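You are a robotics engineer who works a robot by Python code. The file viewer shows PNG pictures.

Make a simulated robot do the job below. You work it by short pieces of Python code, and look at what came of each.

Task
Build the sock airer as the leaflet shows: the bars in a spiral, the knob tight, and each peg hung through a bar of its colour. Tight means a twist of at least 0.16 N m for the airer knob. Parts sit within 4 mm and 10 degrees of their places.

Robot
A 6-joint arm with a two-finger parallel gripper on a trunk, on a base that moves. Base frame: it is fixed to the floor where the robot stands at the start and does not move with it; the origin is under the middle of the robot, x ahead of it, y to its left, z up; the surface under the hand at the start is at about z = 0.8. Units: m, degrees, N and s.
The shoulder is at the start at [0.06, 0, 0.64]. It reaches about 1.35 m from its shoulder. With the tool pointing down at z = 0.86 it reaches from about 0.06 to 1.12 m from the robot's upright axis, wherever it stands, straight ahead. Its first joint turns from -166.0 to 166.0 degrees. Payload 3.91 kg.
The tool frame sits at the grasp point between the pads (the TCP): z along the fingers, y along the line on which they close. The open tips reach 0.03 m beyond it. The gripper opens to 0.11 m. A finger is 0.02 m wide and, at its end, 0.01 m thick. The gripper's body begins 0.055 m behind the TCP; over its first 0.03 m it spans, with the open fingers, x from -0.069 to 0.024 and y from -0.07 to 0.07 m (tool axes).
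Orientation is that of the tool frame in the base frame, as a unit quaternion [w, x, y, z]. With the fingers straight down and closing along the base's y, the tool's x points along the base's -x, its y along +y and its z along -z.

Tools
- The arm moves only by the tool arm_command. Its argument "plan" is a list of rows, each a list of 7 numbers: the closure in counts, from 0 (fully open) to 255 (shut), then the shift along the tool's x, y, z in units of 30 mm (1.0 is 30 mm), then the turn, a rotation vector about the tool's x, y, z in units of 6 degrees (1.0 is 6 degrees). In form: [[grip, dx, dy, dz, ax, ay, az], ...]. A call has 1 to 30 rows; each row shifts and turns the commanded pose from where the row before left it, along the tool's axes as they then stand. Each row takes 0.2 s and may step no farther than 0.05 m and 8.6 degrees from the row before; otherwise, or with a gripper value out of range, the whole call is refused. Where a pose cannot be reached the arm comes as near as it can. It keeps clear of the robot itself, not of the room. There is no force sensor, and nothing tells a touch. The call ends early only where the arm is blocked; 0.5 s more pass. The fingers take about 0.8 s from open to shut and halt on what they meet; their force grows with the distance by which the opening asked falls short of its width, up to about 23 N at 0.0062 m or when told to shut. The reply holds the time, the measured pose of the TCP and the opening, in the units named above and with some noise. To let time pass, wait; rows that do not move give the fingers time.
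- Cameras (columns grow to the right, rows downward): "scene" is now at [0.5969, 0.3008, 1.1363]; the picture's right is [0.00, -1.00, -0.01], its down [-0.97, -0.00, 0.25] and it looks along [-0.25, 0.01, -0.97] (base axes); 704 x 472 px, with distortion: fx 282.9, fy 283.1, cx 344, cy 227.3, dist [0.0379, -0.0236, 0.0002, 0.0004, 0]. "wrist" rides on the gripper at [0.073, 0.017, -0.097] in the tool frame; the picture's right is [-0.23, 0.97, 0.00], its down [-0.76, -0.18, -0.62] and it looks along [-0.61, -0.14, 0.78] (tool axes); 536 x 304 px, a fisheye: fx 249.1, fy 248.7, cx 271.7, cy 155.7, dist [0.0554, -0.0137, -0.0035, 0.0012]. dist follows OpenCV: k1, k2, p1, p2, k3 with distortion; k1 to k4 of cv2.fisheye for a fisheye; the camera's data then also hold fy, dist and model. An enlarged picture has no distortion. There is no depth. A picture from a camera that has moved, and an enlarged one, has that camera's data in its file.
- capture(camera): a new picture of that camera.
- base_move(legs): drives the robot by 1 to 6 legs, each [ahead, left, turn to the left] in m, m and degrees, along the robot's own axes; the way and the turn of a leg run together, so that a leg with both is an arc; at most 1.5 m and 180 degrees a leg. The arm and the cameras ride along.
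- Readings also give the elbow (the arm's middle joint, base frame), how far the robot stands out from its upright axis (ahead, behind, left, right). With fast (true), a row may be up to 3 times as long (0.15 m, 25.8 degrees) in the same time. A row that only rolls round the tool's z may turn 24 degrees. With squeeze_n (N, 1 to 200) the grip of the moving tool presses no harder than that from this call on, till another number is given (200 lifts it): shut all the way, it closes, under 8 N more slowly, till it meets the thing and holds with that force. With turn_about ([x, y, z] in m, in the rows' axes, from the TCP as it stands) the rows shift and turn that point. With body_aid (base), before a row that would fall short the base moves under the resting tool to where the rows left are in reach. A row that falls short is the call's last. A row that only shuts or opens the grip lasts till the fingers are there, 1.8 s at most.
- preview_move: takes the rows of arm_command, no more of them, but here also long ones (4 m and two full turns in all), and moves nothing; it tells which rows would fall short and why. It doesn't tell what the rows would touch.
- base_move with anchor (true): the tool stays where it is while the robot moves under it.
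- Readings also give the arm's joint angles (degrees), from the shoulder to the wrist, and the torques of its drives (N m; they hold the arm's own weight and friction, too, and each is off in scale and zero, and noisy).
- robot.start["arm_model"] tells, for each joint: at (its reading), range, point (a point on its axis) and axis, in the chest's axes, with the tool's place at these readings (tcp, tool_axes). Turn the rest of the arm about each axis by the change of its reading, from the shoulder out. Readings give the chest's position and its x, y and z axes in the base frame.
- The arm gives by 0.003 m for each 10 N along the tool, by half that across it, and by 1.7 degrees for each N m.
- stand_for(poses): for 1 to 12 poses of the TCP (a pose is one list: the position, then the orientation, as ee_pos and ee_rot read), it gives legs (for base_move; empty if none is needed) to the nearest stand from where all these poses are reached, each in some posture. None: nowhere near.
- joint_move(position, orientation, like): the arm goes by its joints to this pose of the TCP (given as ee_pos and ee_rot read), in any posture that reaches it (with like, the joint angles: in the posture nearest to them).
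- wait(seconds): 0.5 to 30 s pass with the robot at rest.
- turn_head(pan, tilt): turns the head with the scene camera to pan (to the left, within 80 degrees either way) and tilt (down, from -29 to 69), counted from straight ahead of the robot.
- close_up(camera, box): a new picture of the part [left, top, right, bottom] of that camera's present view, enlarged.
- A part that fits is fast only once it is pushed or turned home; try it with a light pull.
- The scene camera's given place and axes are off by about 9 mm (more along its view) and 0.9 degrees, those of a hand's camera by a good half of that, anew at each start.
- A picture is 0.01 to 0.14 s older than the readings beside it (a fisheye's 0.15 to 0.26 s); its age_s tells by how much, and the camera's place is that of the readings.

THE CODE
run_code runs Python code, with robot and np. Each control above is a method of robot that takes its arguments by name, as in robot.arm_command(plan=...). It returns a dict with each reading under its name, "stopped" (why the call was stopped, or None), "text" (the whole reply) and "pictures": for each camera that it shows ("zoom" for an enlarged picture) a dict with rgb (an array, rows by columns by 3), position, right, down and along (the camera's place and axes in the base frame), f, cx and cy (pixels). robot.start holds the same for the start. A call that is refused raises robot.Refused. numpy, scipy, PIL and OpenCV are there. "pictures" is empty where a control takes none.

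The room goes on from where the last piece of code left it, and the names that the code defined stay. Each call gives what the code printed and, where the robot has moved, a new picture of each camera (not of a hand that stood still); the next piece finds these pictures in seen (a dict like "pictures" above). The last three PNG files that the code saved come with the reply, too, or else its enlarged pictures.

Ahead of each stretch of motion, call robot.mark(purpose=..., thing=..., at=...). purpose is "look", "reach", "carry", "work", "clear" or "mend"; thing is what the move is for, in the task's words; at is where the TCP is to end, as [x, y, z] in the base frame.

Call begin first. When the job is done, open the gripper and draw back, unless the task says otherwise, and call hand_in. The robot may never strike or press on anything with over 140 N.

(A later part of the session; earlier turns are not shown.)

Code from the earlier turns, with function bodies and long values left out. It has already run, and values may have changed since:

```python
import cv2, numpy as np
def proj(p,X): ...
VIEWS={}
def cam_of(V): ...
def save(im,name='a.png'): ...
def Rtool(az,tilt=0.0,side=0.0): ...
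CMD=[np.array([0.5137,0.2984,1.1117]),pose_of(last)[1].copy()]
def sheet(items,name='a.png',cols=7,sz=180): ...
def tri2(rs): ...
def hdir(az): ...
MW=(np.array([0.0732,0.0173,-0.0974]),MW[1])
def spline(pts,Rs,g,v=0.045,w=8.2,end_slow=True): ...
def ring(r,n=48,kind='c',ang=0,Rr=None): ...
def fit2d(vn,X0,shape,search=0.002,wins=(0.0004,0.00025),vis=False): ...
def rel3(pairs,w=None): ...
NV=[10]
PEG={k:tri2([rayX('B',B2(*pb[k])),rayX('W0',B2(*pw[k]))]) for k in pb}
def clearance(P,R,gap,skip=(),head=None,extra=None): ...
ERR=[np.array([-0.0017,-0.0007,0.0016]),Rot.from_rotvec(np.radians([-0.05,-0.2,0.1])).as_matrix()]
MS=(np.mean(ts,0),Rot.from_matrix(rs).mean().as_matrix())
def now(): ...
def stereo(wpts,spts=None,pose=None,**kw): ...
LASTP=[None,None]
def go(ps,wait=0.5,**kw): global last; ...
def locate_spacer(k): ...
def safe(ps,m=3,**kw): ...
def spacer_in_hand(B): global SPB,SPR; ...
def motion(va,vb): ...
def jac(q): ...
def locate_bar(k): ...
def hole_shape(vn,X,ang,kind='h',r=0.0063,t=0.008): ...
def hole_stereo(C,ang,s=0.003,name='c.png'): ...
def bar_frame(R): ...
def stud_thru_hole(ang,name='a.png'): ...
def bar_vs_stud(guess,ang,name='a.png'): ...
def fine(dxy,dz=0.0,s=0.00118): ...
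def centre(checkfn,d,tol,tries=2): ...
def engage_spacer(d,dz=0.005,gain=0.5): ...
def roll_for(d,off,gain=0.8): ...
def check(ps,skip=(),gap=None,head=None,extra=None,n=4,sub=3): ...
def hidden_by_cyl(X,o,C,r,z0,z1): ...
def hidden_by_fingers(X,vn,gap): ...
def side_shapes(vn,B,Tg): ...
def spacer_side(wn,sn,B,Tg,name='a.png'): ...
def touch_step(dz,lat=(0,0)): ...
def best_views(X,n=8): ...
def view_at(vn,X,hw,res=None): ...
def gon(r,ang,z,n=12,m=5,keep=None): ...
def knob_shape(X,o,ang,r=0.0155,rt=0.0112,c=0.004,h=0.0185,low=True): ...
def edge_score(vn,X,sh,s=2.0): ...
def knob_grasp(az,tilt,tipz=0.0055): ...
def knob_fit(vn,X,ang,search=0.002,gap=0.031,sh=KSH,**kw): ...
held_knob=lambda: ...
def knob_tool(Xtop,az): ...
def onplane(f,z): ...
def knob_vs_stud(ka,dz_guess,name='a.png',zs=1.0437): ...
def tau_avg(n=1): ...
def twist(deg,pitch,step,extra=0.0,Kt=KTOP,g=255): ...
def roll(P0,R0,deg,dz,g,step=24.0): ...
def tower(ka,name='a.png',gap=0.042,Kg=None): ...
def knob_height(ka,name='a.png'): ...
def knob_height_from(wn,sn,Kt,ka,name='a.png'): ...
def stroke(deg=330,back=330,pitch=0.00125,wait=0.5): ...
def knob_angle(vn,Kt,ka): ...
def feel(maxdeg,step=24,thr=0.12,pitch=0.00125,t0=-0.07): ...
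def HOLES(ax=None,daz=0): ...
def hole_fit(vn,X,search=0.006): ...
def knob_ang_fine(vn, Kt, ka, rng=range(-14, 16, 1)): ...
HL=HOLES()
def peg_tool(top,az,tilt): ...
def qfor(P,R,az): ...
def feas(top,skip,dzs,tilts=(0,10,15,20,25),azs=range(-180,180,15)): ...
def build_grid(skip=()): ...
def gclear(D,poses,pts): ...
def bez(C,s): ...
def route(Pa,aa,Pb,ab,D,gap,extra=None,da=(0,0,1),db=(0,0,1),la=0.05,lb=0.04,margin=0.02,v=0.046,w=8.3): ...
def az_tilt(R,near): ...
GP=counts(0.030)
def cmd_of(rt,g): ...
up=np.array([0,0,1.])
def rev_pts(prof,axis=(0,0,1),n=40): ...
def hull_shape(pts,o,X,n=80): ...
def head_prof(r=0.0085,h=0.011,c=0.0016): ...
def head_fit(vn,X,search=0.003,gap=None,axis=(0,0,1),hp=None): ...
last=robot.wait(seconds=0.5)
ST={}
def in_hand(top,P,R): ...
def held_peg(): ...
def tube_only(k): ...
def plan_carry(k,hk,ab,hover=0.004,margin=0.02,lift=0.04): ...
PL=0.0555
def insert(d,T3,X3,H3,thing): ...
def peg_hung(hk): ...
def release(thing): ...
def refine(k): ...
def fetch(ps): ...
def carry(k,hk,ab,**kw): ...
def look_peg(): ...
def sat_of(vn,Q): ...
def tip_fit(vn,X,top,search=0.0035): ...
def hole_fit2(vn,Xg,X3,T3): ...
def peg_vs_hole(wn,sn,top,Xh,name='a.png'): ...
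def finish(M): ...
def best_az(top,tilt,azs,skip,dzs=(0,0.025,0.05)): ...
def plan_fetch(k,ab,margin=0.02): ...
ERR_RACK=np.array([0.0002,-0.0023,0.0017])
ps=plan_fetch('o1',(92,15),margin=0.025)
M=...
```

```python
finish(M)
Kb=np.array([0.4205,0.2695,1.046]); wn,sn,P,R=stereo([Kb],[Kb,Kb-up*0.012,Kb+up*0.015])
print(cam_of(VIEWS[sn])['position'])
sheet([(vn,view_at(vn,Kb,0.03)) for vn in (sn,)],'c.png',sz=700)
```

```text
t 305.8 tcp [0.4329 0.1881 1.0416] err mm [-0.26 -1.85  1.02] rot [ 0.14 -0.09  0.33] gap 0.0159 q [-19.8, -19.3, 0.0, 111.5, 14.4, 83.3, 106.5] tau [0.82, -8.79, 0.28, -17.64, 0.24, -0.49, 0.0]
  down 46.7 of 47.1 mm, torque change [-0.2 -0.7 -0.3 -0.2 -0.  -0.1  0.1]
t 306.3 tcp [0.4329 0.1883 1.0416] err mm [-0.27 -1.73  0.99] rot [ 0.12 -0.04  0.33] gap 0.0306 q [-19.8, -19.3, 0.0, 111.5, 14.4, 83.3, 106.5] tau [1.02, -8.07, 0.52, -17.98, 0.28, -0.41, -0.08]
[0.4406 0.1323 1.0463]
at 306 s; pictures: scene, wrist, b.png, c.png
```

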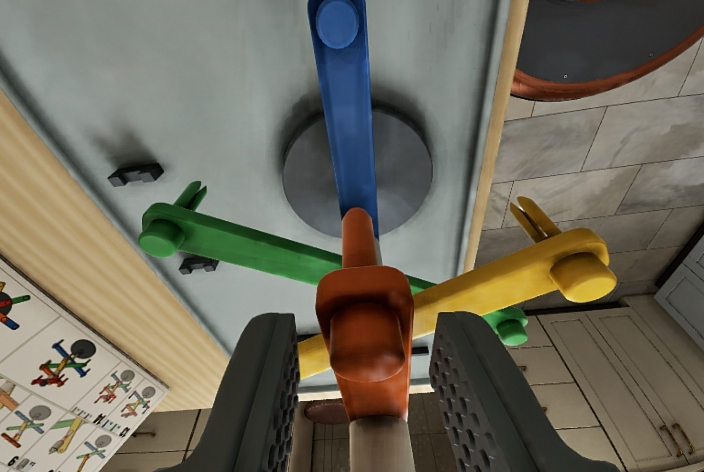

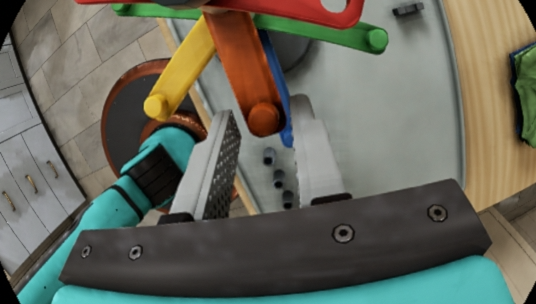

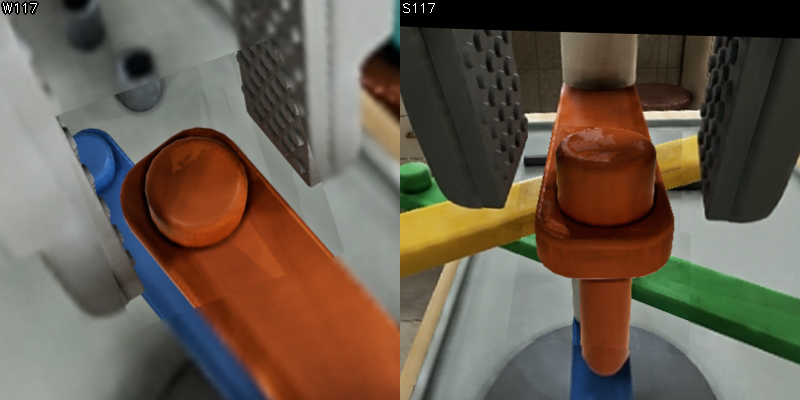

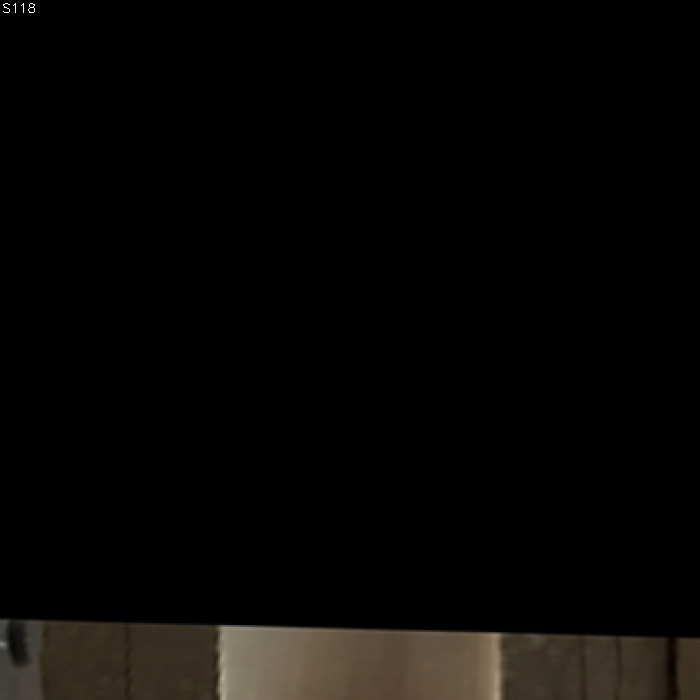

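```python
M=None
ps=plan_fetch('o2',(118,10),margin=0.025)
if ps:
    fetch(ps); M=carry('o2','o0',(205,10),hover=0.005,margin=0.025,lift=0.05)
```

```text
route 0.25 m, 6 rows, top z 1.048, clearance [21. 48. 50. 50. 43. 27.]
  clearance [(('finger', 'hungo1'), (5.1, 0)), (('finger', 'pego2'), (5.9, 8)), (('finger', 'baro'), (6.2, 0)), (('finger', 'stemo1'), (10.9, 0))]
  rows 10 q min [-20. -19.   0. 109.   9.  75.  58.] max [  2. -13.   0. 124.  14.  87. 108.]
t 309.1 tcp [0.4816 0.0179 0.8801] err mm [ 0.6  -1.74  0.18] rot [0.01 0.03 0.15] gap 0.0157 q [1.8, -13.4, 0.0, 123.5, 8.9, 75.2, 57.6] tau [1.33, -13.38, 0.33, -17.25, 0.2, -0.43, -0.07]
  off aim mm [ 0.4  0.6 -1.5]
  peg top in tool [ 0.8  0.  19.8]
  route 0.45 m, 12 rows, top z 1.103, clearance [50. 50. 50. 50. 48. 34. 27. 27. 38. 30. 21. 17.]
  clearance [(('held', 'baro'), (5.0, 14)), (('finger', 'tubeo2'), (16.4, 0)), (('finger', 'pegr1'), (19.8, 0)), (('held', 'barr'), (21.0, 9))]
  rows 15 q min [-43. -15.   0.  91.   3.  76.  18.] max [  2.  -2.   0. 122.   9. 102.  59.]
t 313.8 tcp [0.4122 0.3457 1.0864] err mm [-1.96 -2.58  0.26] rot [ 0.11 -0.02  0.32] gap 0.0157 q [-43.2, -6.5, 0.0, 95.6, 3.2, 100.4, 18.5] tau [1.24, -21.43, 0.48, -17.68, 0.1, -0.25, -0.07]
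  top [0.4093 0.3449 1.0662] tip-top mm [ -0.1  -0.3 -55.5] hole - listed [ 0.   0.6 -0.5] | hole - tip mm [-0.1   0.67 -3.56] misfit [0.09, 0.09]
at 314 s; pictures: scene, wrist, a.png
```

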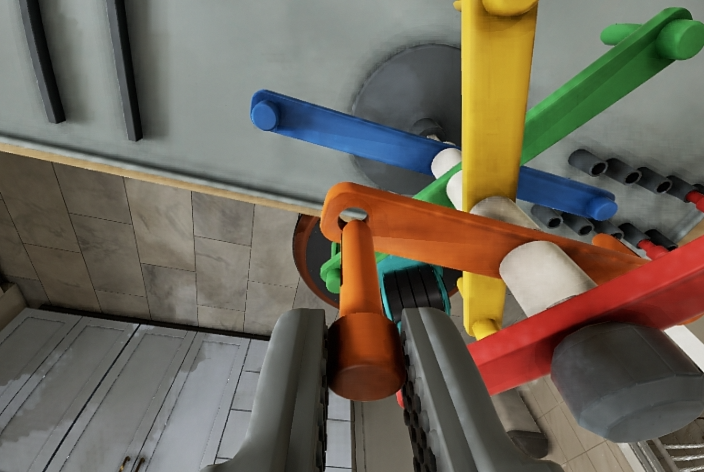

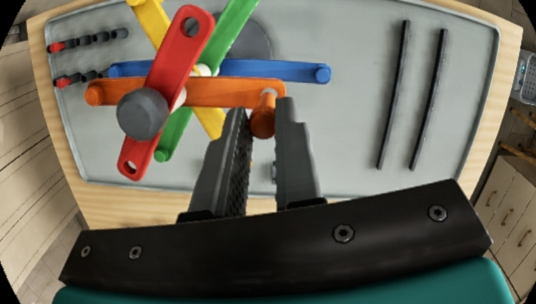

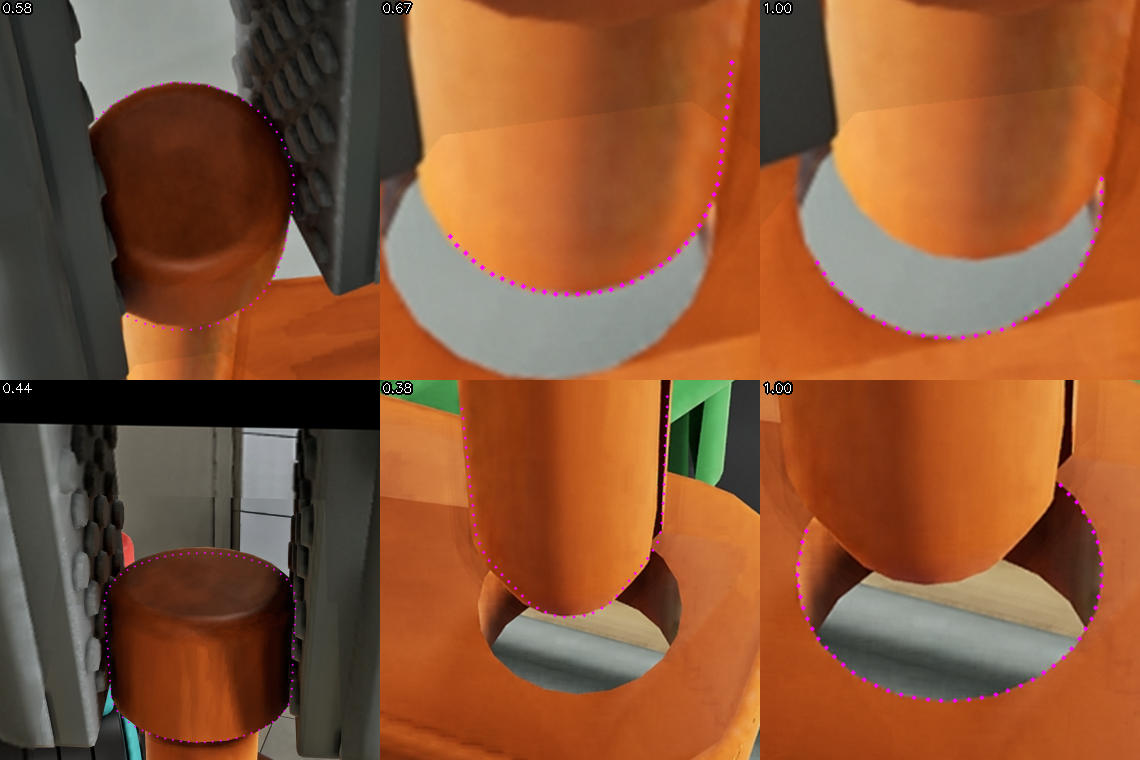

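```python
def tips_ok(M):
    d,T3,X3,H3=M; P,R=VIEWS['W%d'%NV[0]]['tool']; t=np.radians(ST['tilt'])
    low=P[2]-0.03*np.cos(t)-0.0103*np.sin(t); ex=max(0,(T3[2]-0.0105)-low+0.0005); print('  stop higher by %.1f mm'%(ex*1000))
    return d*[1.08,1.08,1],T3-up*ex,X3,H3
finish(tips_ok(M))
best_az(PEG['r1'],10,list(range(110,215,10)),('pegr1',))
best_az(PEG['r2'],10,list(range(110,215,10)),('pegr2',))
for hk in ('r0','r1'): best_az(HL[hk]+up*0.012,10,list(range(120,200,10)),(('finger','barr'),))
```

```text
stop higher by 1.1 mm
t 315.2 tcp [0.4125 0.3466 1.0416] err mm [-1.5  -2.12  0.78] rot [ 0.08 -0.02  0.33] gap 0.0157 q [-43.3, -6.7, 0.0, 100.4, 3.2, 95.7, 18.3] tau [1.68, -21.98, 0.29, -17.58, 0.0, -0.25, -0.09]
  down 44.8 of 45.3 mm, torque change [ 0.4 -0.6 -0.2  0.1 -0.1  0.  -0. ]
t 315.8 tcp [0.4126 0.3468 1.0414] err mm [-1.34 -1.92  0.58] rot [0.02 0.03 0.32] gap 0.0305 q [-43.3, -6.7, 0.0, 100.4, 3.2, 95.7, 18.3] tau [1.1, -21.56, 0.09, -17.84, 0.08, -0.17, -0.08]
[(110, 24.2, 'f/pegr2'), (120, 24.1, 'f/tubeb2'), (130, 21.9, 'f/tubeb2'), (140, 19.2, 'f/tubeb2'), (150, 16.8, 'f/tubeb2'), (160, 15.6, 'f/tubeb2'), (170, 15.2, 'f/tubeb2'), (180, 15.5, 'f/tubeb2'), (190, 16.6, 'f/tubeb2'), (200, 16.0, 'f/tubeo2'), (210, 15.5, 'f/tubeo2')]
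[(110, 22.7, 'f/pegr1'), (120, 21.3, 'f/pegr1'), (130, 22.0, 'f/tubey2'), (140, 19.3, 'f/tubey2'), (150, 16.9, 'f/tubey2'), (160, 15.6, 'f/tubey2'), (170, 15.2, 'f/tubey2'), (180, 15.5, 'f/tubey2'), (190, 16.6, 'f/tubey2'), (200, 15.7, 'f/tubeg2'), (210, 15.3, 'f/tubeg2')]
[(120, 16.2, 'f/knob'), (130, 21.5, 'f/knob'), (140, 25.6, 'f/knob'), (150, 26.5, 'h/knob'), (160, 26.0, 'h/knob'), (170, 26.6, 'h/knob'), (180, 25.2, 'f/knob'), (190, 20.9, 'f/knob')]
[(120, 19.7, 'f/knob'), (130, 23.8, 'f/knob'), (140, 27.7, 'f/knob'), (150, 30, '/'), (160, 30, '/'), (170, 29.6, 'f/knob'), (180, 26.6, 'f/knob'), (190, 22.4, 'f/knob')]
at 316 s; pictures: scene, wrist, b.png
```

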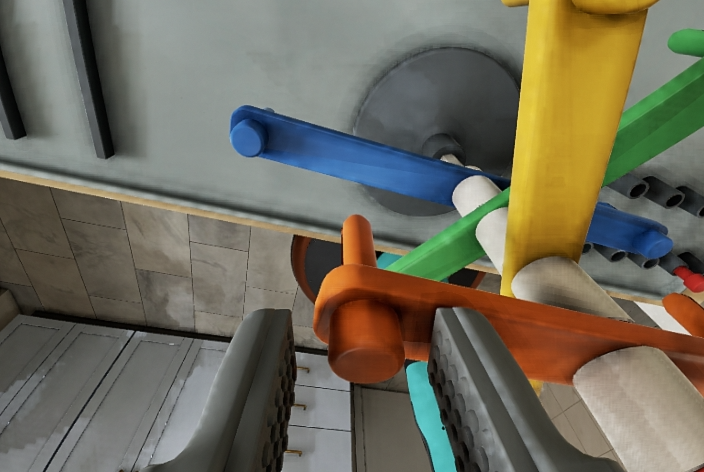

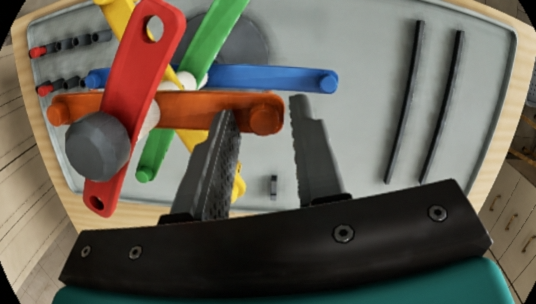

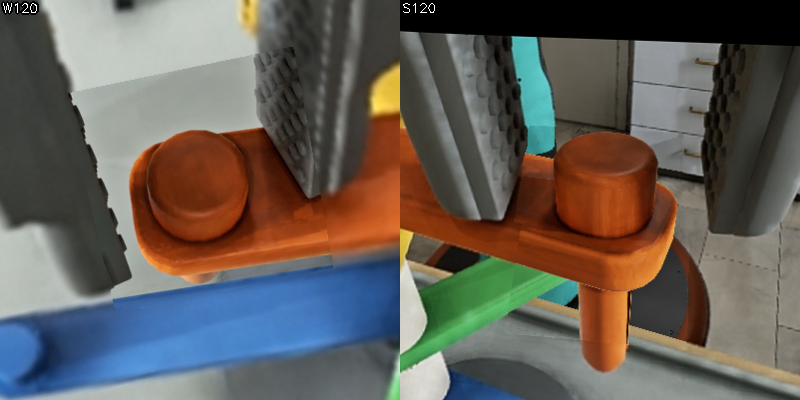

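```python
ERR_RACK=np.array([0.0004,-0.0020,0.0010]); ERR_TOW=np.array([-0.0013,-0.0020,0.0007])
M=None
ps=plan_fetch('r1',(150,10),margin=0.025)
if ps:
    fetch(ps); M=carry('r1','r1',(158,10),hover=0.005,margin=0.025,lift=0.045)
```

```text
route 0.50 m, 12 rows, top z 1.097, clearance [22. 29. 26. 25. 35. 50. 50. 50. 50. 50. 49. 39.]
  clearance [(('finger', 'pegr1'), (5.4, 14)), (('finger', 'hungo0'), (5.8, 0)), (('finger', 'baro'), (5.9, 0)), (('finger', 'stemo0'), (11.2, 0))]
  rows 16 q min [-43. -12.   0.  92.   3.  79.  19.] max [  5.  -3.   0. 121.   5. 101.  29.]
t 320.2 tcp [ 0.4916 -0.0211  0.8819] err mm [ 1.21 -2.16  1.23] rot [0.07 0.02 0.5 ] gap 0.0158 q [4.8, -10.9, 0.0, 121.2, 4.3, 78.8, 23.7] tau [1.01, -16.27, 0.18, -16.93, 0.17, -0.33, -0.05]
  off aim mm [ 0.8 -0.2  0.2]
  peg top in tool [ 1.6  0.  21.7]
  route 0.35 m, 9 rows, top z 1.139, clearance [45. 50. 50. 50. 50. 36. 36. 19. 17.]
  clearance [(('held', 'barr'), (5.0, 11)), (('finger', 'tuber1'), (16.4, 0)), (('finger', 'tubeb2'), (20.0, 0)), (('finger', 'tubeo2'), (22.3, 0))]
  rows 12 q min [-27. -13.   0.  92.   4.  80.  25.] max [  5.  -7.   0. 120.   8. 103.  51.]
t 323.8 tcp [0.4787 0.2473 1.1254] err mm [-2.2  -1.31  0.83] rot [-0.02 -0.33  0.22] gap 0.0158 q [-27.5, -7.9, 0.0, 92.7, 7.6, 101.3, 50.6] tau [0.92, -19.33, 0.43, -17.62, 0.15, -0.27, -0.05]
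  top [0.4742 0.25   1.1044] tip-top mm [  0.1  -0.9 -56.5] hole - listed [ 0.2 -0.3  0.1] | hole - tip mm [ 0.53 -0.79 -4.16] misfit [0.74, 0.74]
at 324 s; pictures: scene, wrist, a.png
```

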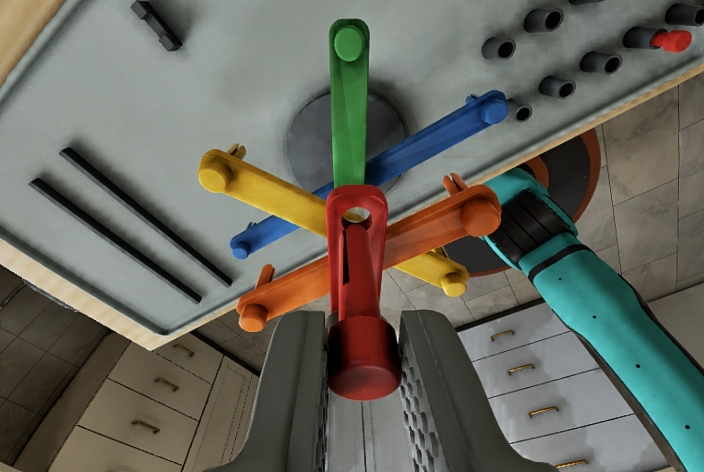

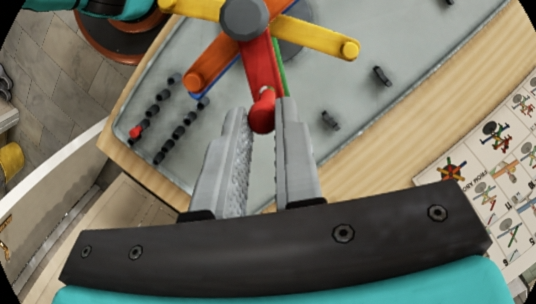

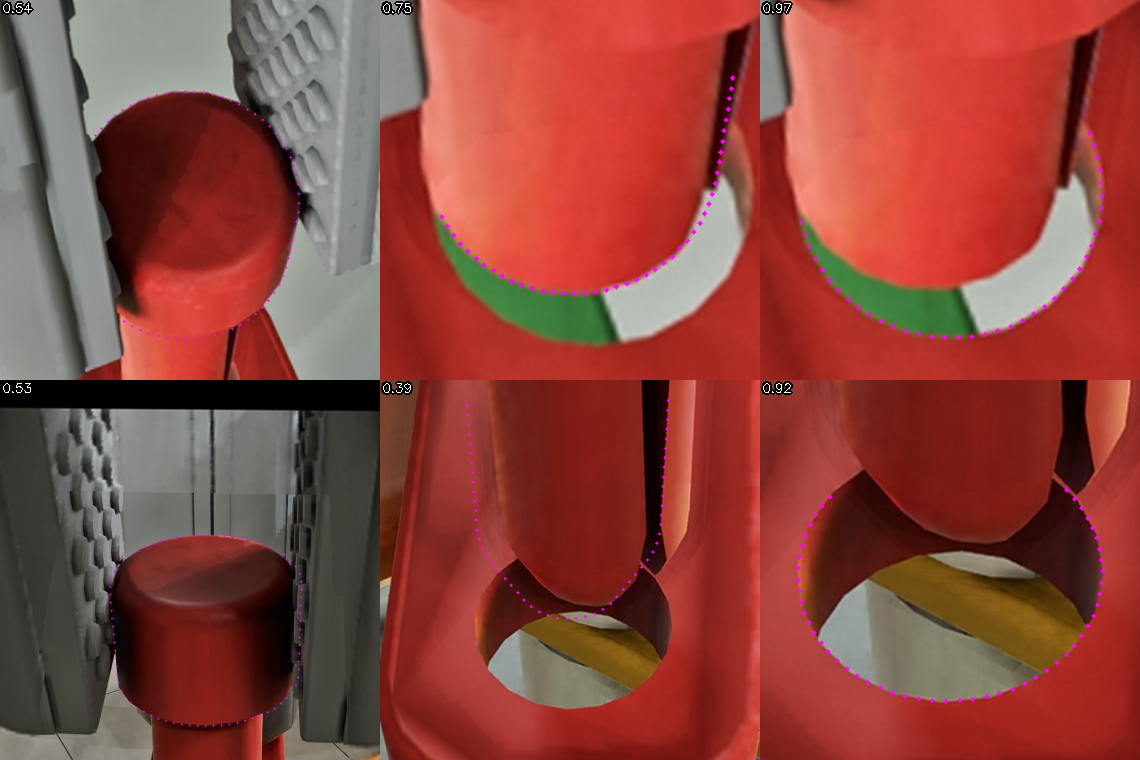

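```python
def w_only(M):
    d,T3,X3,H3=M; vn='W%d'%NV[0]
    f=tip_fit(vn,T3-up*PL,T3); X=onplane(f,T3[2]-0.0557); h=hole_fit2(vn,HL[ST['hk']],X,T3); d2=onplane(h,H3[2])-X
    print('  wrist only: hole - tip mm',(d2*1000).round(2),'lean',((X-T3)*1000).round(1)); return d2,T3,X,H3
M2=w_only(M)
assert np.linalg.norm(M2[0][:2]-M[0][:2])<0.0015
finish(tips_ok(M2))
Kb=np.array([0.4205,0.2695,1.046]); wn,sn,P,R=stereo([Kb],[Kb,Kb-up*0.012,Kb+up*0.015])
sheet([(vn,view_at(vn,Kb,0.03)) for vn in (sn,wn)],'c.png',sz=500)
```

```text
wrist only: hole - tip mm [ 0.37 -1.62 -4.91] lean [  0.   -0.6 -55.7]
  stop higher by 0.4 mm
t 325.4 tcp [0.4792 0.2457 1.0781] err mm [-2.09 -1.21  1.94] rot [ 0.05 -0.23  0.22] gap 0.0158 q [-27.3, -8.5, 0.0, 98.3, 7.5, 96.5, 49.7] tau [0.67, -19.26, 0.25, -17.65, 0.05, -0.32, -0.06]
  down 47.3 of 48.4 mm, torque change [-0.2  0.1 -0.2 -0.  -0.1 -0.  -0. ]
t 326.1 tcp [0.4798 0.2454 1.0778] err mm [-1.5  -1.46  1.62] rot [ 0.02 -0.19  0.22] gap 0.0302 q [-27.2, -8.4, 0.0, 98.2, 7.5, 96.5, 49.7] tau [1.53, -19.15, 0.53, -17.69, 0.22, -0.28, -0.11]
at 326 s; pictures: scene, wrist, b.png, c.png
```

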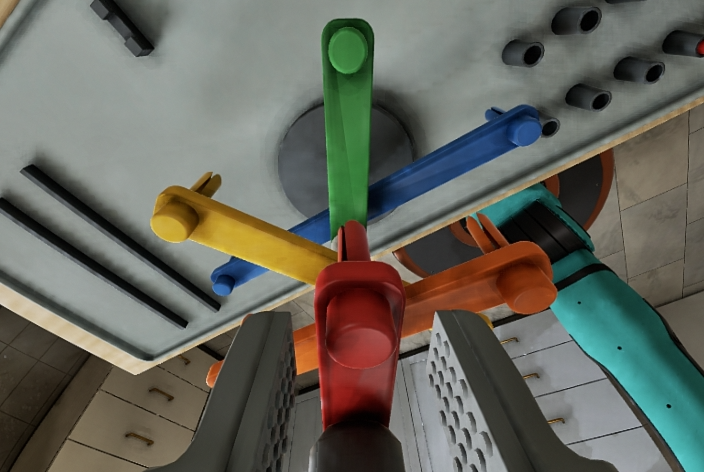

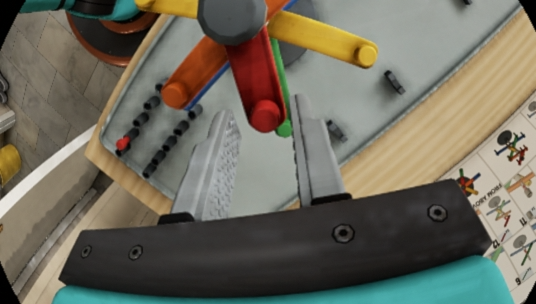

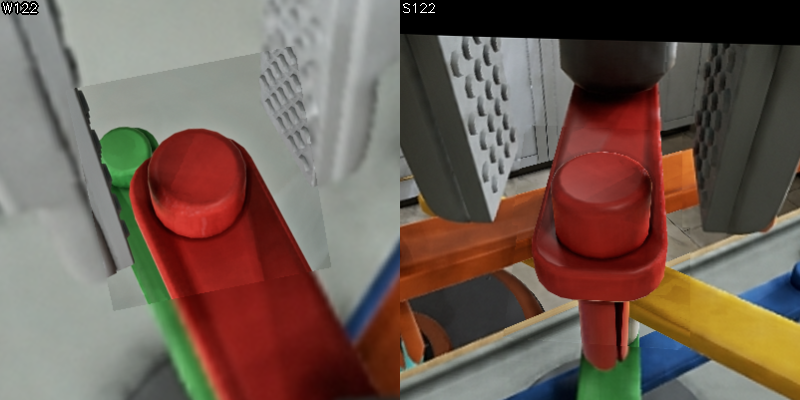

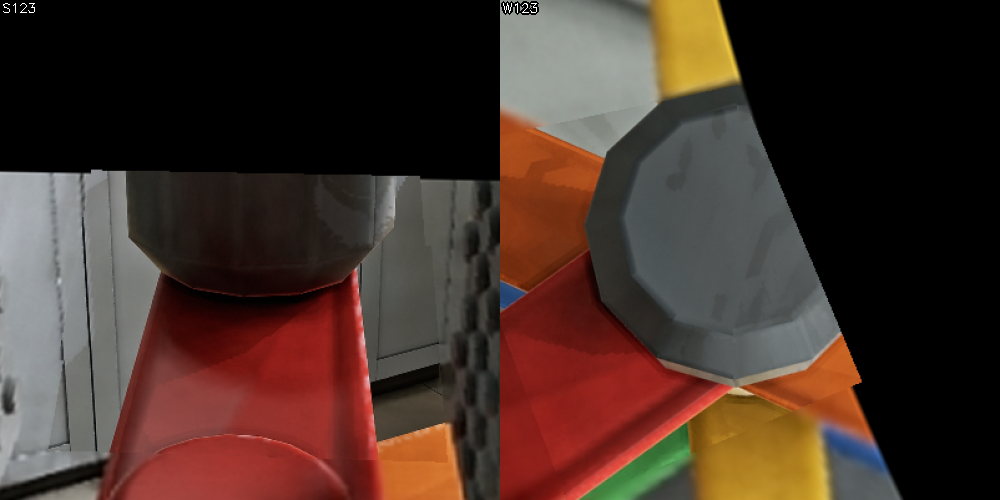

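```python
M=None
ps=plan_fetch('r2',(146,10),margin=0.025)
if ps:
    fetch(ps); M=carry('r2','r0',(155,10),hover=0.005,margin=0.025,lift=0.045)
    if M: M2=w_only(M)
```

```text
route 0.36 m, 9 rows, top z 1.103, clearance [21. 42. 35. 48. 50. 50. 50. 50. 42.]
  clearance [(('finger', 'barr'), (5.3, 0)), (('finger', 'pegr2'), (5.3, 11)), (('finger', 'hungr1'), (5.4, 0)), (('finger', 'stemr1'), (10.7, 0))]
  rows 13 q min [-27. -18.   0.  96.   4.  80.  26.] max [  7.  -8.   0. 127.   8.  99.  50.]
t 329.5 tcp [ 0.4271 -0.0322  0.8816] err mm [ 0.35 -1.69  0.98] rot [0.1  0.11 0.28] gap 0.0156 q [7.5, -17.4, 0.0, 126.5, 4.5, 80.0, 25.2] tau [0.61, -9.38, 0.21, -17.64, 0.21, -0.2, -0.07]
  off aim mm [-0.   0.3 -0. ]
  peg top in tool [ 0.6  0.  21.3]
  route 0.40 m, 10 rows, top z 1.139, clearance [43. 50. 50. 50. 39. 37. 46. 37. 19. 17.]
  clearance [(('held', 'barr'), (5.0, 12)), (('finger', 'tuber2'), (16.4, 0)), (('finger', 'tubey2'), (20.6, 0)), (('finger', 'tubeg2'), (22.2, 0))]
  rows 13 q min [-39. -21.   0.  98.   4.  81.  26.] max [  7. -14.   0. 126.   9. 102.  65.]
t 333.1 tcp [0.3688 0.2879 1.1253] err mm [-2.67 -2.72  0.92] rot [ 0.01 -0.08  0.09] gap 0.0156 q [-38.8, -14.6, 0.0, 98.7, 9.1, 100.1, 65.1] tau [1.12, -12.2, 0.2, -17.25, 0.15, -0.28, -0.14]
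  top [0.3652 0.2903 1.1044] tip-top mm [ -0.5  -0.7 -55.4] hole - listed [ 1.  -1.   5.4] | hole - tip mm [ 2.49 -0.16 -0.05] misfit [1.34, 1.34]
  wrist only: hole - tip mm [ 1.22 -1.49  0.33] lean [ -0.6  -1.2 -55.7]
at 333 s; pictures: scene, wrist, a.png
```

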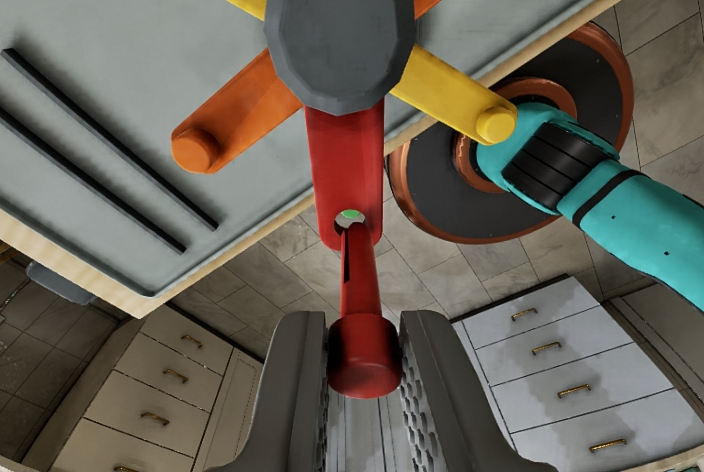

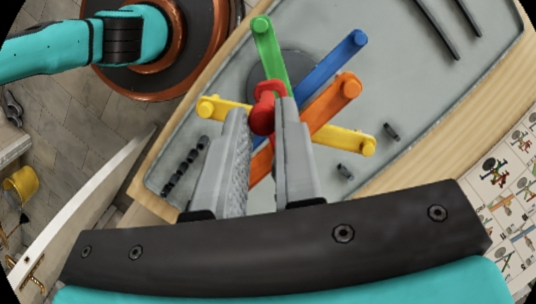

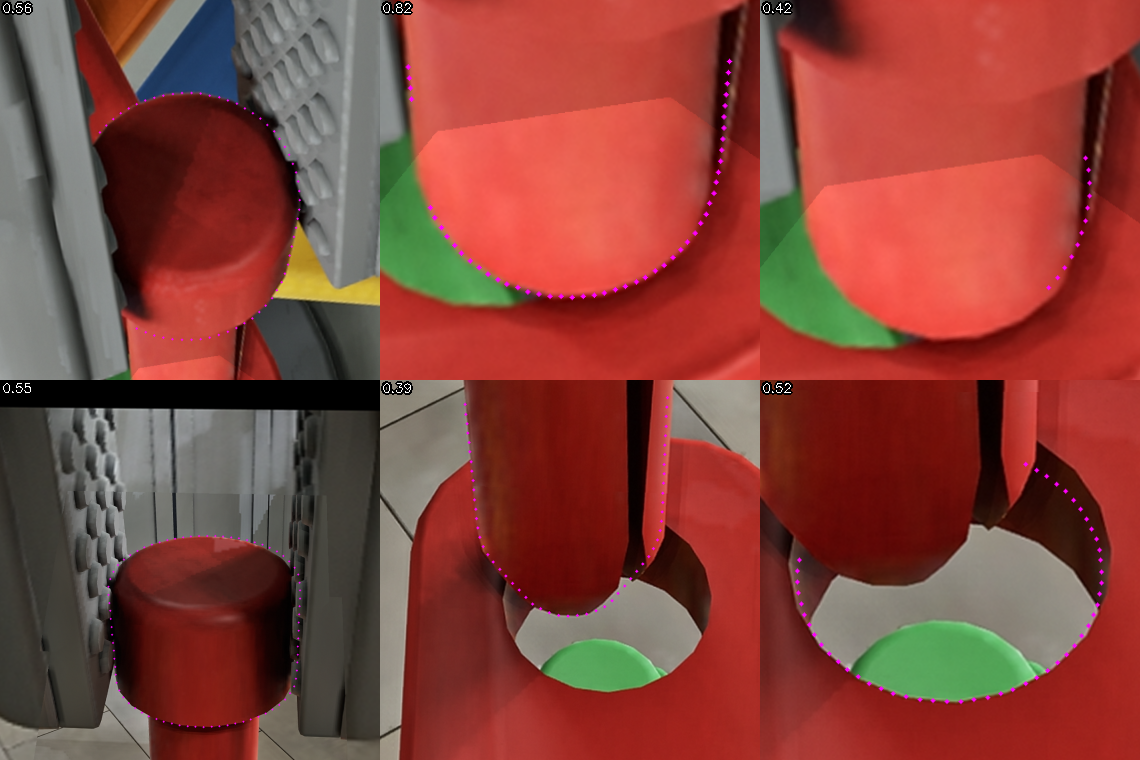

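```python
P,R=now(); top=P+R@ST['top']; Xh=HL['r0']+[0.001,-0.001,0.004]; Kb=np.array([0.4205,0.2695,1.066])
wn,sn,P,R=stereo([top,Xh,Xh+hdir(158.9)*0.012,HL['r1'],HL['o0'],HL['g0'],HL['y1']],[Xh,Xh+hdir(158.9)*0.012,Xh-hdir(158.9)*0.02,Kb,Kb+hdir(158.9)*0.012,HL['o0'],HL['y1']],pose=(P,R))
o=cam_of(VIEWS[sn])['position']; res=[]
for z in np.arange(1.042,1.052,0.001):
    X=o+(Xh-o)*((z-o[2])/(Xh[2]-o[2])); S,T=ring(0.0061,72); k=(S@hdir(155)<0.002)|((S@hdir(65)<-0.003)&(S@hdir(155)<0.004))
    f=fit2d(sn,X,(S[k],T[k]),search=0.003); res.append((round(f['inl'],2),round(z,4),onplane(f,z)[:2].round(4),f))
print([r[:3] for r in res]); fb=max(res,key=lambda r:r[0])[3]
sheet([('S fit',fb['vis']),('S',view_at(sn,Xh,0.025)),('W',view_at(wn,Xh,0.02)),('S knob',view_at(sn,Kb-up*0.01,0.04))],cols=2,sz=560)
```

```text
[(0.52, np.float64(1.042), array([0.3641, 0.2928])), (0.48, np.float64(1.043), array([0.3647, 0.2926])), (0.56, np.float64(1.044), array([0.3652, 0.2923])), (0.6, np.float64(1.045), array([0.3657, 0.2921])), (0.56, np.float64(1.046), array([0.3663, 0.2919])), (0.71, np.float64(1.047), array([0.3668, 0.2917])), (0.77, np.float64(1.048), array([0.3674, 0.2915])), (0.85, np.float64(1.049), array([0.3679, 0.2912])), (0.75, np.float64(1.05), array([0.3684, 0.291 ])), (0.58, np.float64(1.051), array([0.369 , 0.2908])), (0.52, np.float64(1.052), array([0.3696, 0.2907]))]
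at 333 s; pictures: a.png
```

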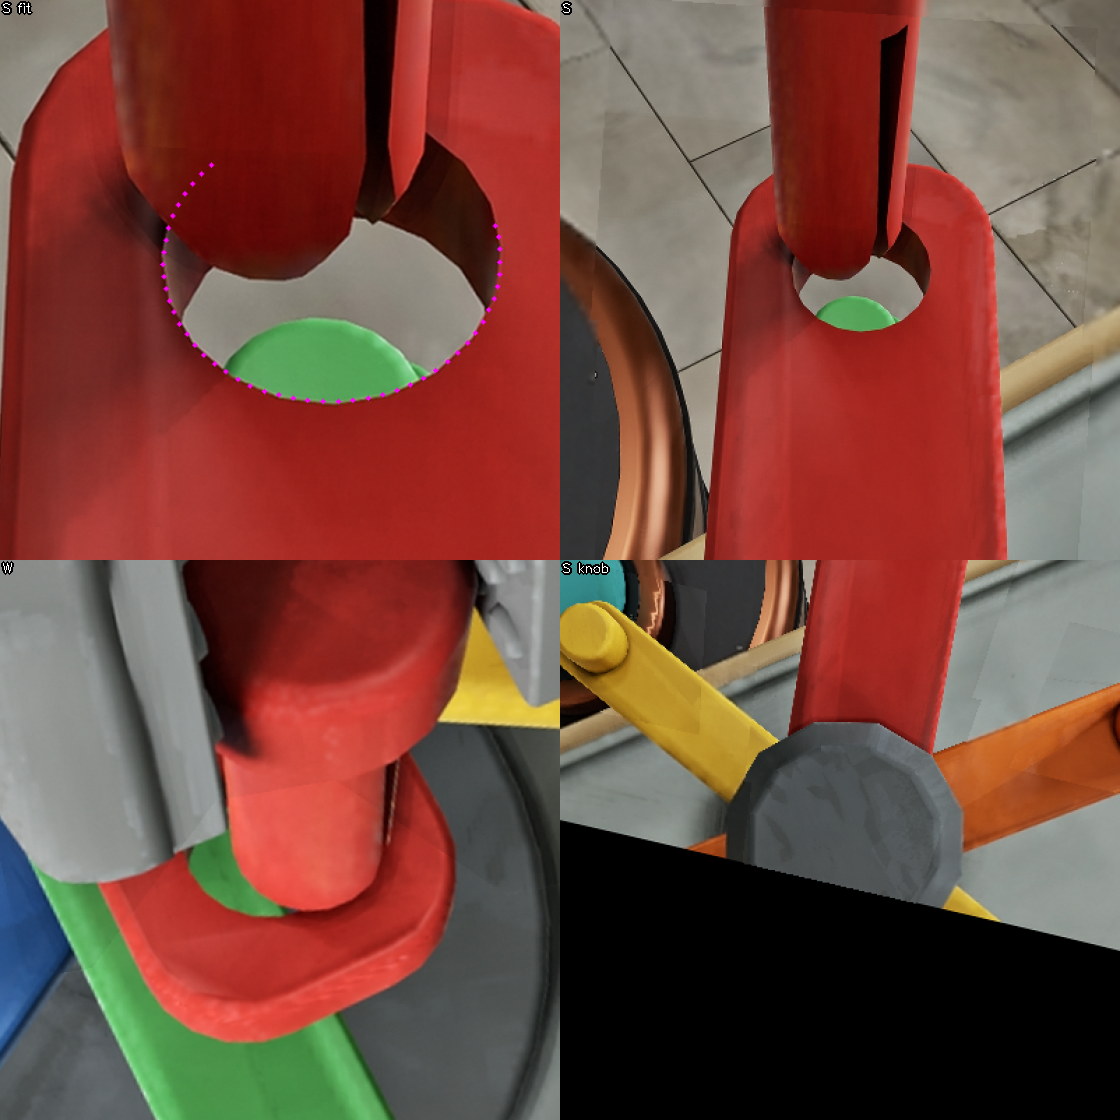

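```python
Xg=onplane(fb,1.049); ow=cam_of(VIEWS[wn])['position']
S,T=ring(0.0061,120); dW=(Xg-ow)/np.linalg.norm(Xg-ow); e1=np.cross(dW,up); e1/=np.linalg.norm(e1); e2=np.cross(dW,e1)
ang=np.degrees(np.arctan2(S@e2,S@e1)); k=(ang>80)&(ang<175)
fw=fit2d(wn,Xg,(S[k],T[k]),search=0.0015)
hf=[head_fit(vn,top,gap=0.0172,search=0.002) for vn in ('W124','S124')] if 'W124' in VIEWS else None
d,T3,X3,H3=M
H3=tri2([(fw['o'],fw['d']),(fb['o'],fb['d'])])
T3n=P+R@(VIEWS['W124']['tool'][1].T@(T3-VIEWS['W124']['tool'][0]))
tf=[tip_fit(vn,T3n-up*PL,T3n) for vn in (wn,sn)]; X3=tri2([(f['o'],f['d']) for f in tf])
prs=[(dict(X=f['o']+f['d']*((X3-f['o'])@f['d'])),h) for f,h in zip(tf,(fw,fb))]; d=rel3(prs)
print('hole',H3,'tip',X3,'top',T3n,'d',(d*1000).round(2),[round(float(np.linalg.norm(np.cross(a['X']+d-b['o'],b['d']))*1000),2) for a,b in prs])
sheet([(f"{f['inl']:.2f}",f['vis']) for f in (tf[0],fw,tf[1],fb)],cols=4,sz=330)
```

```text
hole [0.3681 0.2906 1.0498] tip [0.3648 0.2896 1.0491] top [0.3652 0.2903 1.1044] d [3.31 0.96 0.66] [0.02, 0.02]
at 333 s; pictures: a.png
```

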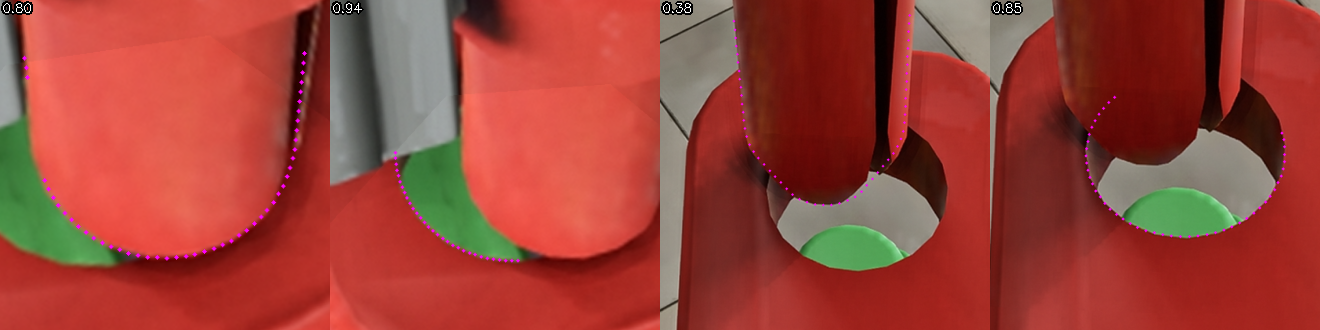

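```python
P0=CMD[0].copy(); R0=CMD[1].copy(); l=d[:2]*0.92+np.array([-0.0002,0]); lean=(X3-T3n)[:2]*0.4; h=0.0425
ps=[(P0+np.r_[l,0],R0,255)]+[(P0+np.r_[l+lean*x/h,-x],R0,255) for x in (0.003,0.012,0.026,0.038,h)]
t0=np.array(last['joint torques']); z0=LASTP[0][2]
robot.mark(purpose='carry', thing='red peg', at=(LASTP[0]+np.r_[l,-0.049]).tolist())
go(ps); print('down',z0-LASTP[0][2],(np.array(last['joint torques'])-t0).round(1))
P,R=now(); top=P+R@ST['top']; X=HL['r0']+up*0.003
wn,sn,P,R=stereo([X,top],[X,top,X-hdir(158.9)*0.025],pose=(P,R)); print(top)
sheet([(vn,view_at(vn,X,0.03)) for vn in (wn,sn)],sz=560)
```

```text
t 335.1 tcp [0.3723 0.289  1.0828] err mm [-1.82 -2.26  0.96] rot [ 0.08 -0.13  0.18] gap 0.0156 q [-38.6, -14.9, 0.0, 103.4, 9.0, 95.8, 64.2] tau [1.24, -12.21, 0.25, -17.64, 0.15, -0.23, -0.09]
down 0.04246834166650193 [ 0.1 -0.   0.  -0.4  0.   0.1  0.1]
[0.3685 0.2908 1.062 ]
at 335 s; pictures: scene, wrist, a.png
```

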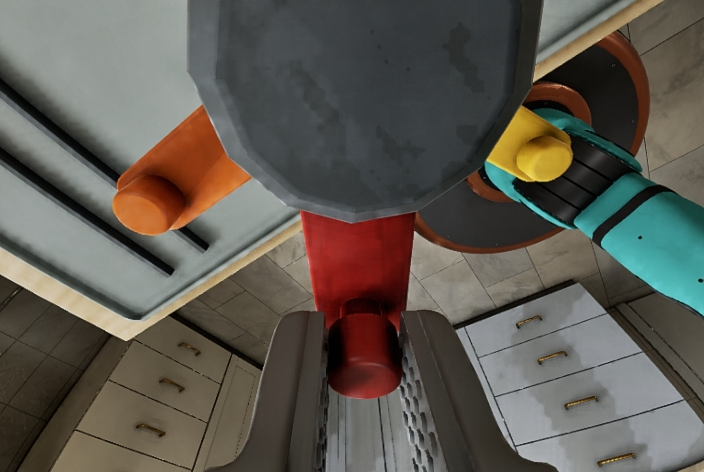

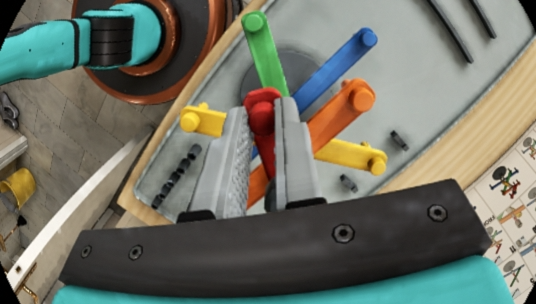

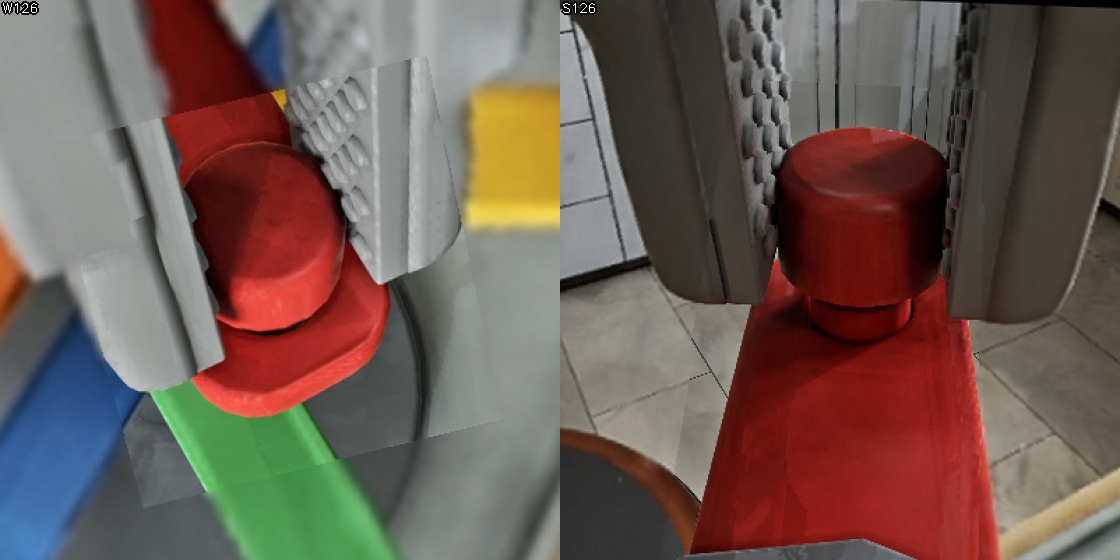

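```python
c=cam_of(VIEWS[sn]); print(c['position'],c['along'],clearance(P-up*0.006,R,0.017)[:6])
S,T=ring(0.0061,90); k=S@hdir(155)<-0.0025
for z in (1.043,1.044,1.045,1.046):
    f=fit2d(sn,np.r_[top[:2],z],(S[k],T[k]),search=0.002); print(z,round(f['inl'],2),onplane(f,z))
print([x for x in clearance(P-up*0.006,R,0.017) if x[1]=='head'][:3])
```

```text
[0.4251 0.2706 1.0925] [-0.5161  0.2346 -0.8238] [(1.7, 'finger', 'barr'), (27.2, 'head', 'knob'), (27.6, 'finger', 'knob'), (36.0, 'head', 'hungr1'), (37.4, 'finger', 'sp4'), (40.8, 'finger', 'post')]
1.043 0.58 [0.3661 0.2927 1.043 ]
1.044 0.58 [0.3673 0.2922 1.044 ]
1.045 0.48 [0.3685 0.2916 1.045 ]
1.046 0.55 [0.3697 0.2912 1.046 ]
[(27.2, 'head', 'knob'), (36.0, 'head', 'hungr1'), (43.5, 'head', 'stud')]
at 335 s; pictures: none, as the robot has not moved
```

```python
P0=CMD[0].copy(); l=np.array([-0.0005,0.0005]); t0=np.array(last['joint torques'])
go([(P0+np.r_[l*f,-0.0055*f],CMD[1].copy(),255) for f in (0.6,1)],wait=0); dt=np.array(last['joint torques'])-t0; print(dt.round(1))
assert dt[3]<2
release('red peg')
X=HL['r0']; wn,sn,P,R=stereo([X+up*0.01],[X+up*0.005,X-hdir(158.9)*0.02])
sheet([(vn,view_at(vn,X,0.035)) for vn in (wn,sn)],'b.png',sz=450)
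# plan the way out: up, and back from the tower, so that the head camera has the whole airer in view
P0,R0=CMD[0].copy(),CMD[1].copy()
Pend=np.array([0.50,0.20,1.20]); Rend=Rtool(150,12)
ps=[(P0+up*0.023,R0,GP)]+spline([P0+up*0.023,P0+[0.012,-0.008,0.065],Pend],[R0,R0,Rend],[GP,GP*0.8,0])
print(safe(ps,m=2,gap=0.03),len(ps))
for k,X in list(HL.items())+[('knob',np.r_[0.42,0.27,1.067]),('base',np.r_[0.42,0.27,0.82])]:
    out=[]
    for Mx,cam in ((MS,'scene'),(MW,'wrist')):
        p=dict(VIEWS[sn if cam=='scene' else wn]['p']); Rc=Rend@Mx[1]; p.update(position=Pend+Rend@Mx[0],right=Rc[:,0],down=Rc[:,1],along=Rc[:,2]); out.append(proj(p,X).round(0))
    print(k,out)
```

```text
t 335.7 tcp [0.3718 0.2894 1.0771] err mm [-1.8  -2.35  0.74] rot [ 0.1  -0.12  0.15] gap 0.0156 q [-38.6, -15.0, 0.0, 104.0, 9.0, 95.2, 64.2] tau [0.5, -13.02, 0.37, -17.54, 0.1, -0.37, -0.02]
[-0.7 -0.8  0.1  0.1 -0.  -0.1  0.1]
t 336.3 tcp [0.3715 0.2894 1.077 ] err mm [-2.13 -2.34  0.66] rot [ 0.07 -0.07  0.15] gap 0.0304 q [-38.6, -15.0, 0.0, 104.0, 9.0, 95.3, 64.2] tau [1.24, -12.03, 0.26, -17.57, 0.17, -0.28, -0.14]
  clearance [(('finger', 'hungr0'), (4.3, 0)), (('finger', 'barr'), (5.4, 0)), (('finger', 'stemr0'), (9.6, 0)), (('head', 'knob'), (29.5, 0))]
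  rows 7 q min [-39. -14.   0.  83.   9.  97.  53.] max [-21.  -6.   0. 101.  10. 110.  65.]
True 7
b0 [array([258., 238.]), array([332., -54.])]
b1 [array([420., 119.]), array([229.,  69.])]
g0 [array([341., 271.]), array([249., -65.])]
g1 [array([302.,  97.]), array([306.,  74.])]
y0 [array([232., 192.]), array([350.,  13.])]
y1 [array([404., 245.]), array([206.,  -8.])]
o0 [array([267., 278.]), array([319., -53.])]
o1 [array([390., 199.]), array([237.,  45.])]
r0 [array([332., 313.]), array([254., -61.])]
r1 [array([303., 214.]), array([297.,  40.])]
knob [array([317., 293.]), array([275., -17.])]
base [array([330., 161.]), array([280.,  10.])]
at 336 s; pictures: scene, wrist, b.png
```

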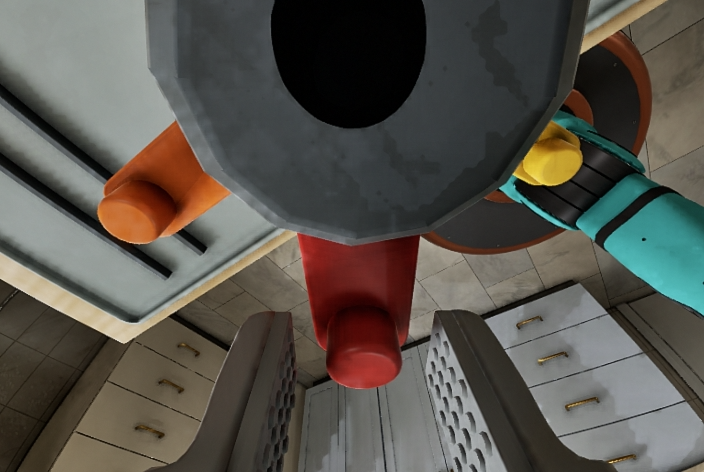

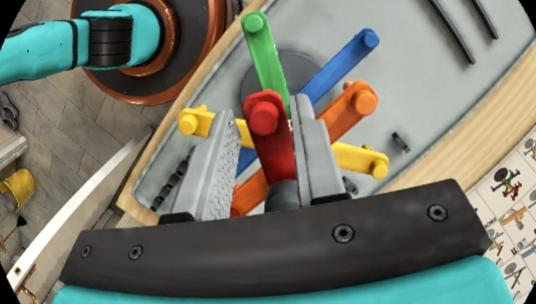

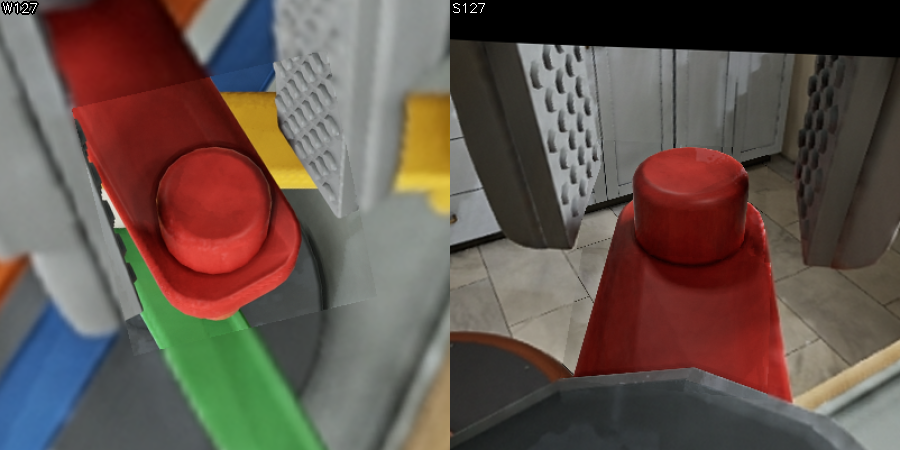

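```python
Pend=np.array([0.485,0.165,1.185]); Rend=Rtool(122,12)
ps=[(P0+up*0.023,R0,GP)]+spline([P0+up*0.023,P0+[0.012,-0.010,0.062],Pend],[R0,R0,Rend],[GP,GP*0.85,0])
if safe(ps,m=2,gap=0.03) and check(ps,skip=(('finger','hungr0'),('finger','barr'),('finger','stemr0')))>5:
    robot.mark(purpose='clear', thing='sock airer', at=Pend.tolist())
    go(ps)
    C0=np.array([0.4205,0.2695,0]); pts=[X+up*0.005 for X in HL.values()]+[C0+up*z for z in (0.82,0.87,0.92,0.97,1.01,1.045,1.066)]
    wn,sn,P,R=stereo(pts+[X-up*0.03 for X in HL.values()])
    save(view_at(sn,C0+up*0.96,0.19,0.00036),'a.png')
    sheet([(f'{k}',view_at(sn,X-up*0.012,0.04)) for k,X in HL.items()]+[('knob',view_at(sn,C0+up*1.045,0.04)),('base',view_at(sn,C0+up*0.84,0.07))],'b.png',cols=4,sz=330)
```

```text
clearance [(('finger', 'hungr0'), (4.3, 0)), (('finger', 'barr'), (5.4, 0)), (('finger', 'stemr0'), (9.6, 0)), (('head', 'knob'), (29.5, 0))]
  rows 7 q min [-39. -14.   0.  89.   9.  97.  63.] max [-16. -10.   0. 101.  12. 104.  77.]
  clearance [(('head', 'knob'), (29.5, 0)), (('finger', 'knob'), (29.8, 0)), (('head', 'hungr1'), (38.8, 0)), (('finger', 'sp4'), (39.7, 0))]
  rows 7 q min [-39. -14.   0.  89.   9.  97.  63.] max [-16. -10.   0. 101.  12. 104.  77.]
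t 338.8 tcp [0.4836 0.1636 1.187 ] err mm [-1.45 -1.44  1.95] rot [ 0.11 -0.15  0.29] gap 0.1101 q [-16.0, -10.8, 0.0, 88.9, 12.0, 104.7, 76.4] tau [0.37, -16.35, 0.27, -16.66, 0.13, -0.34, -0.06]
at 339 s; pictures: scene, wrist, a.png, b.png
```

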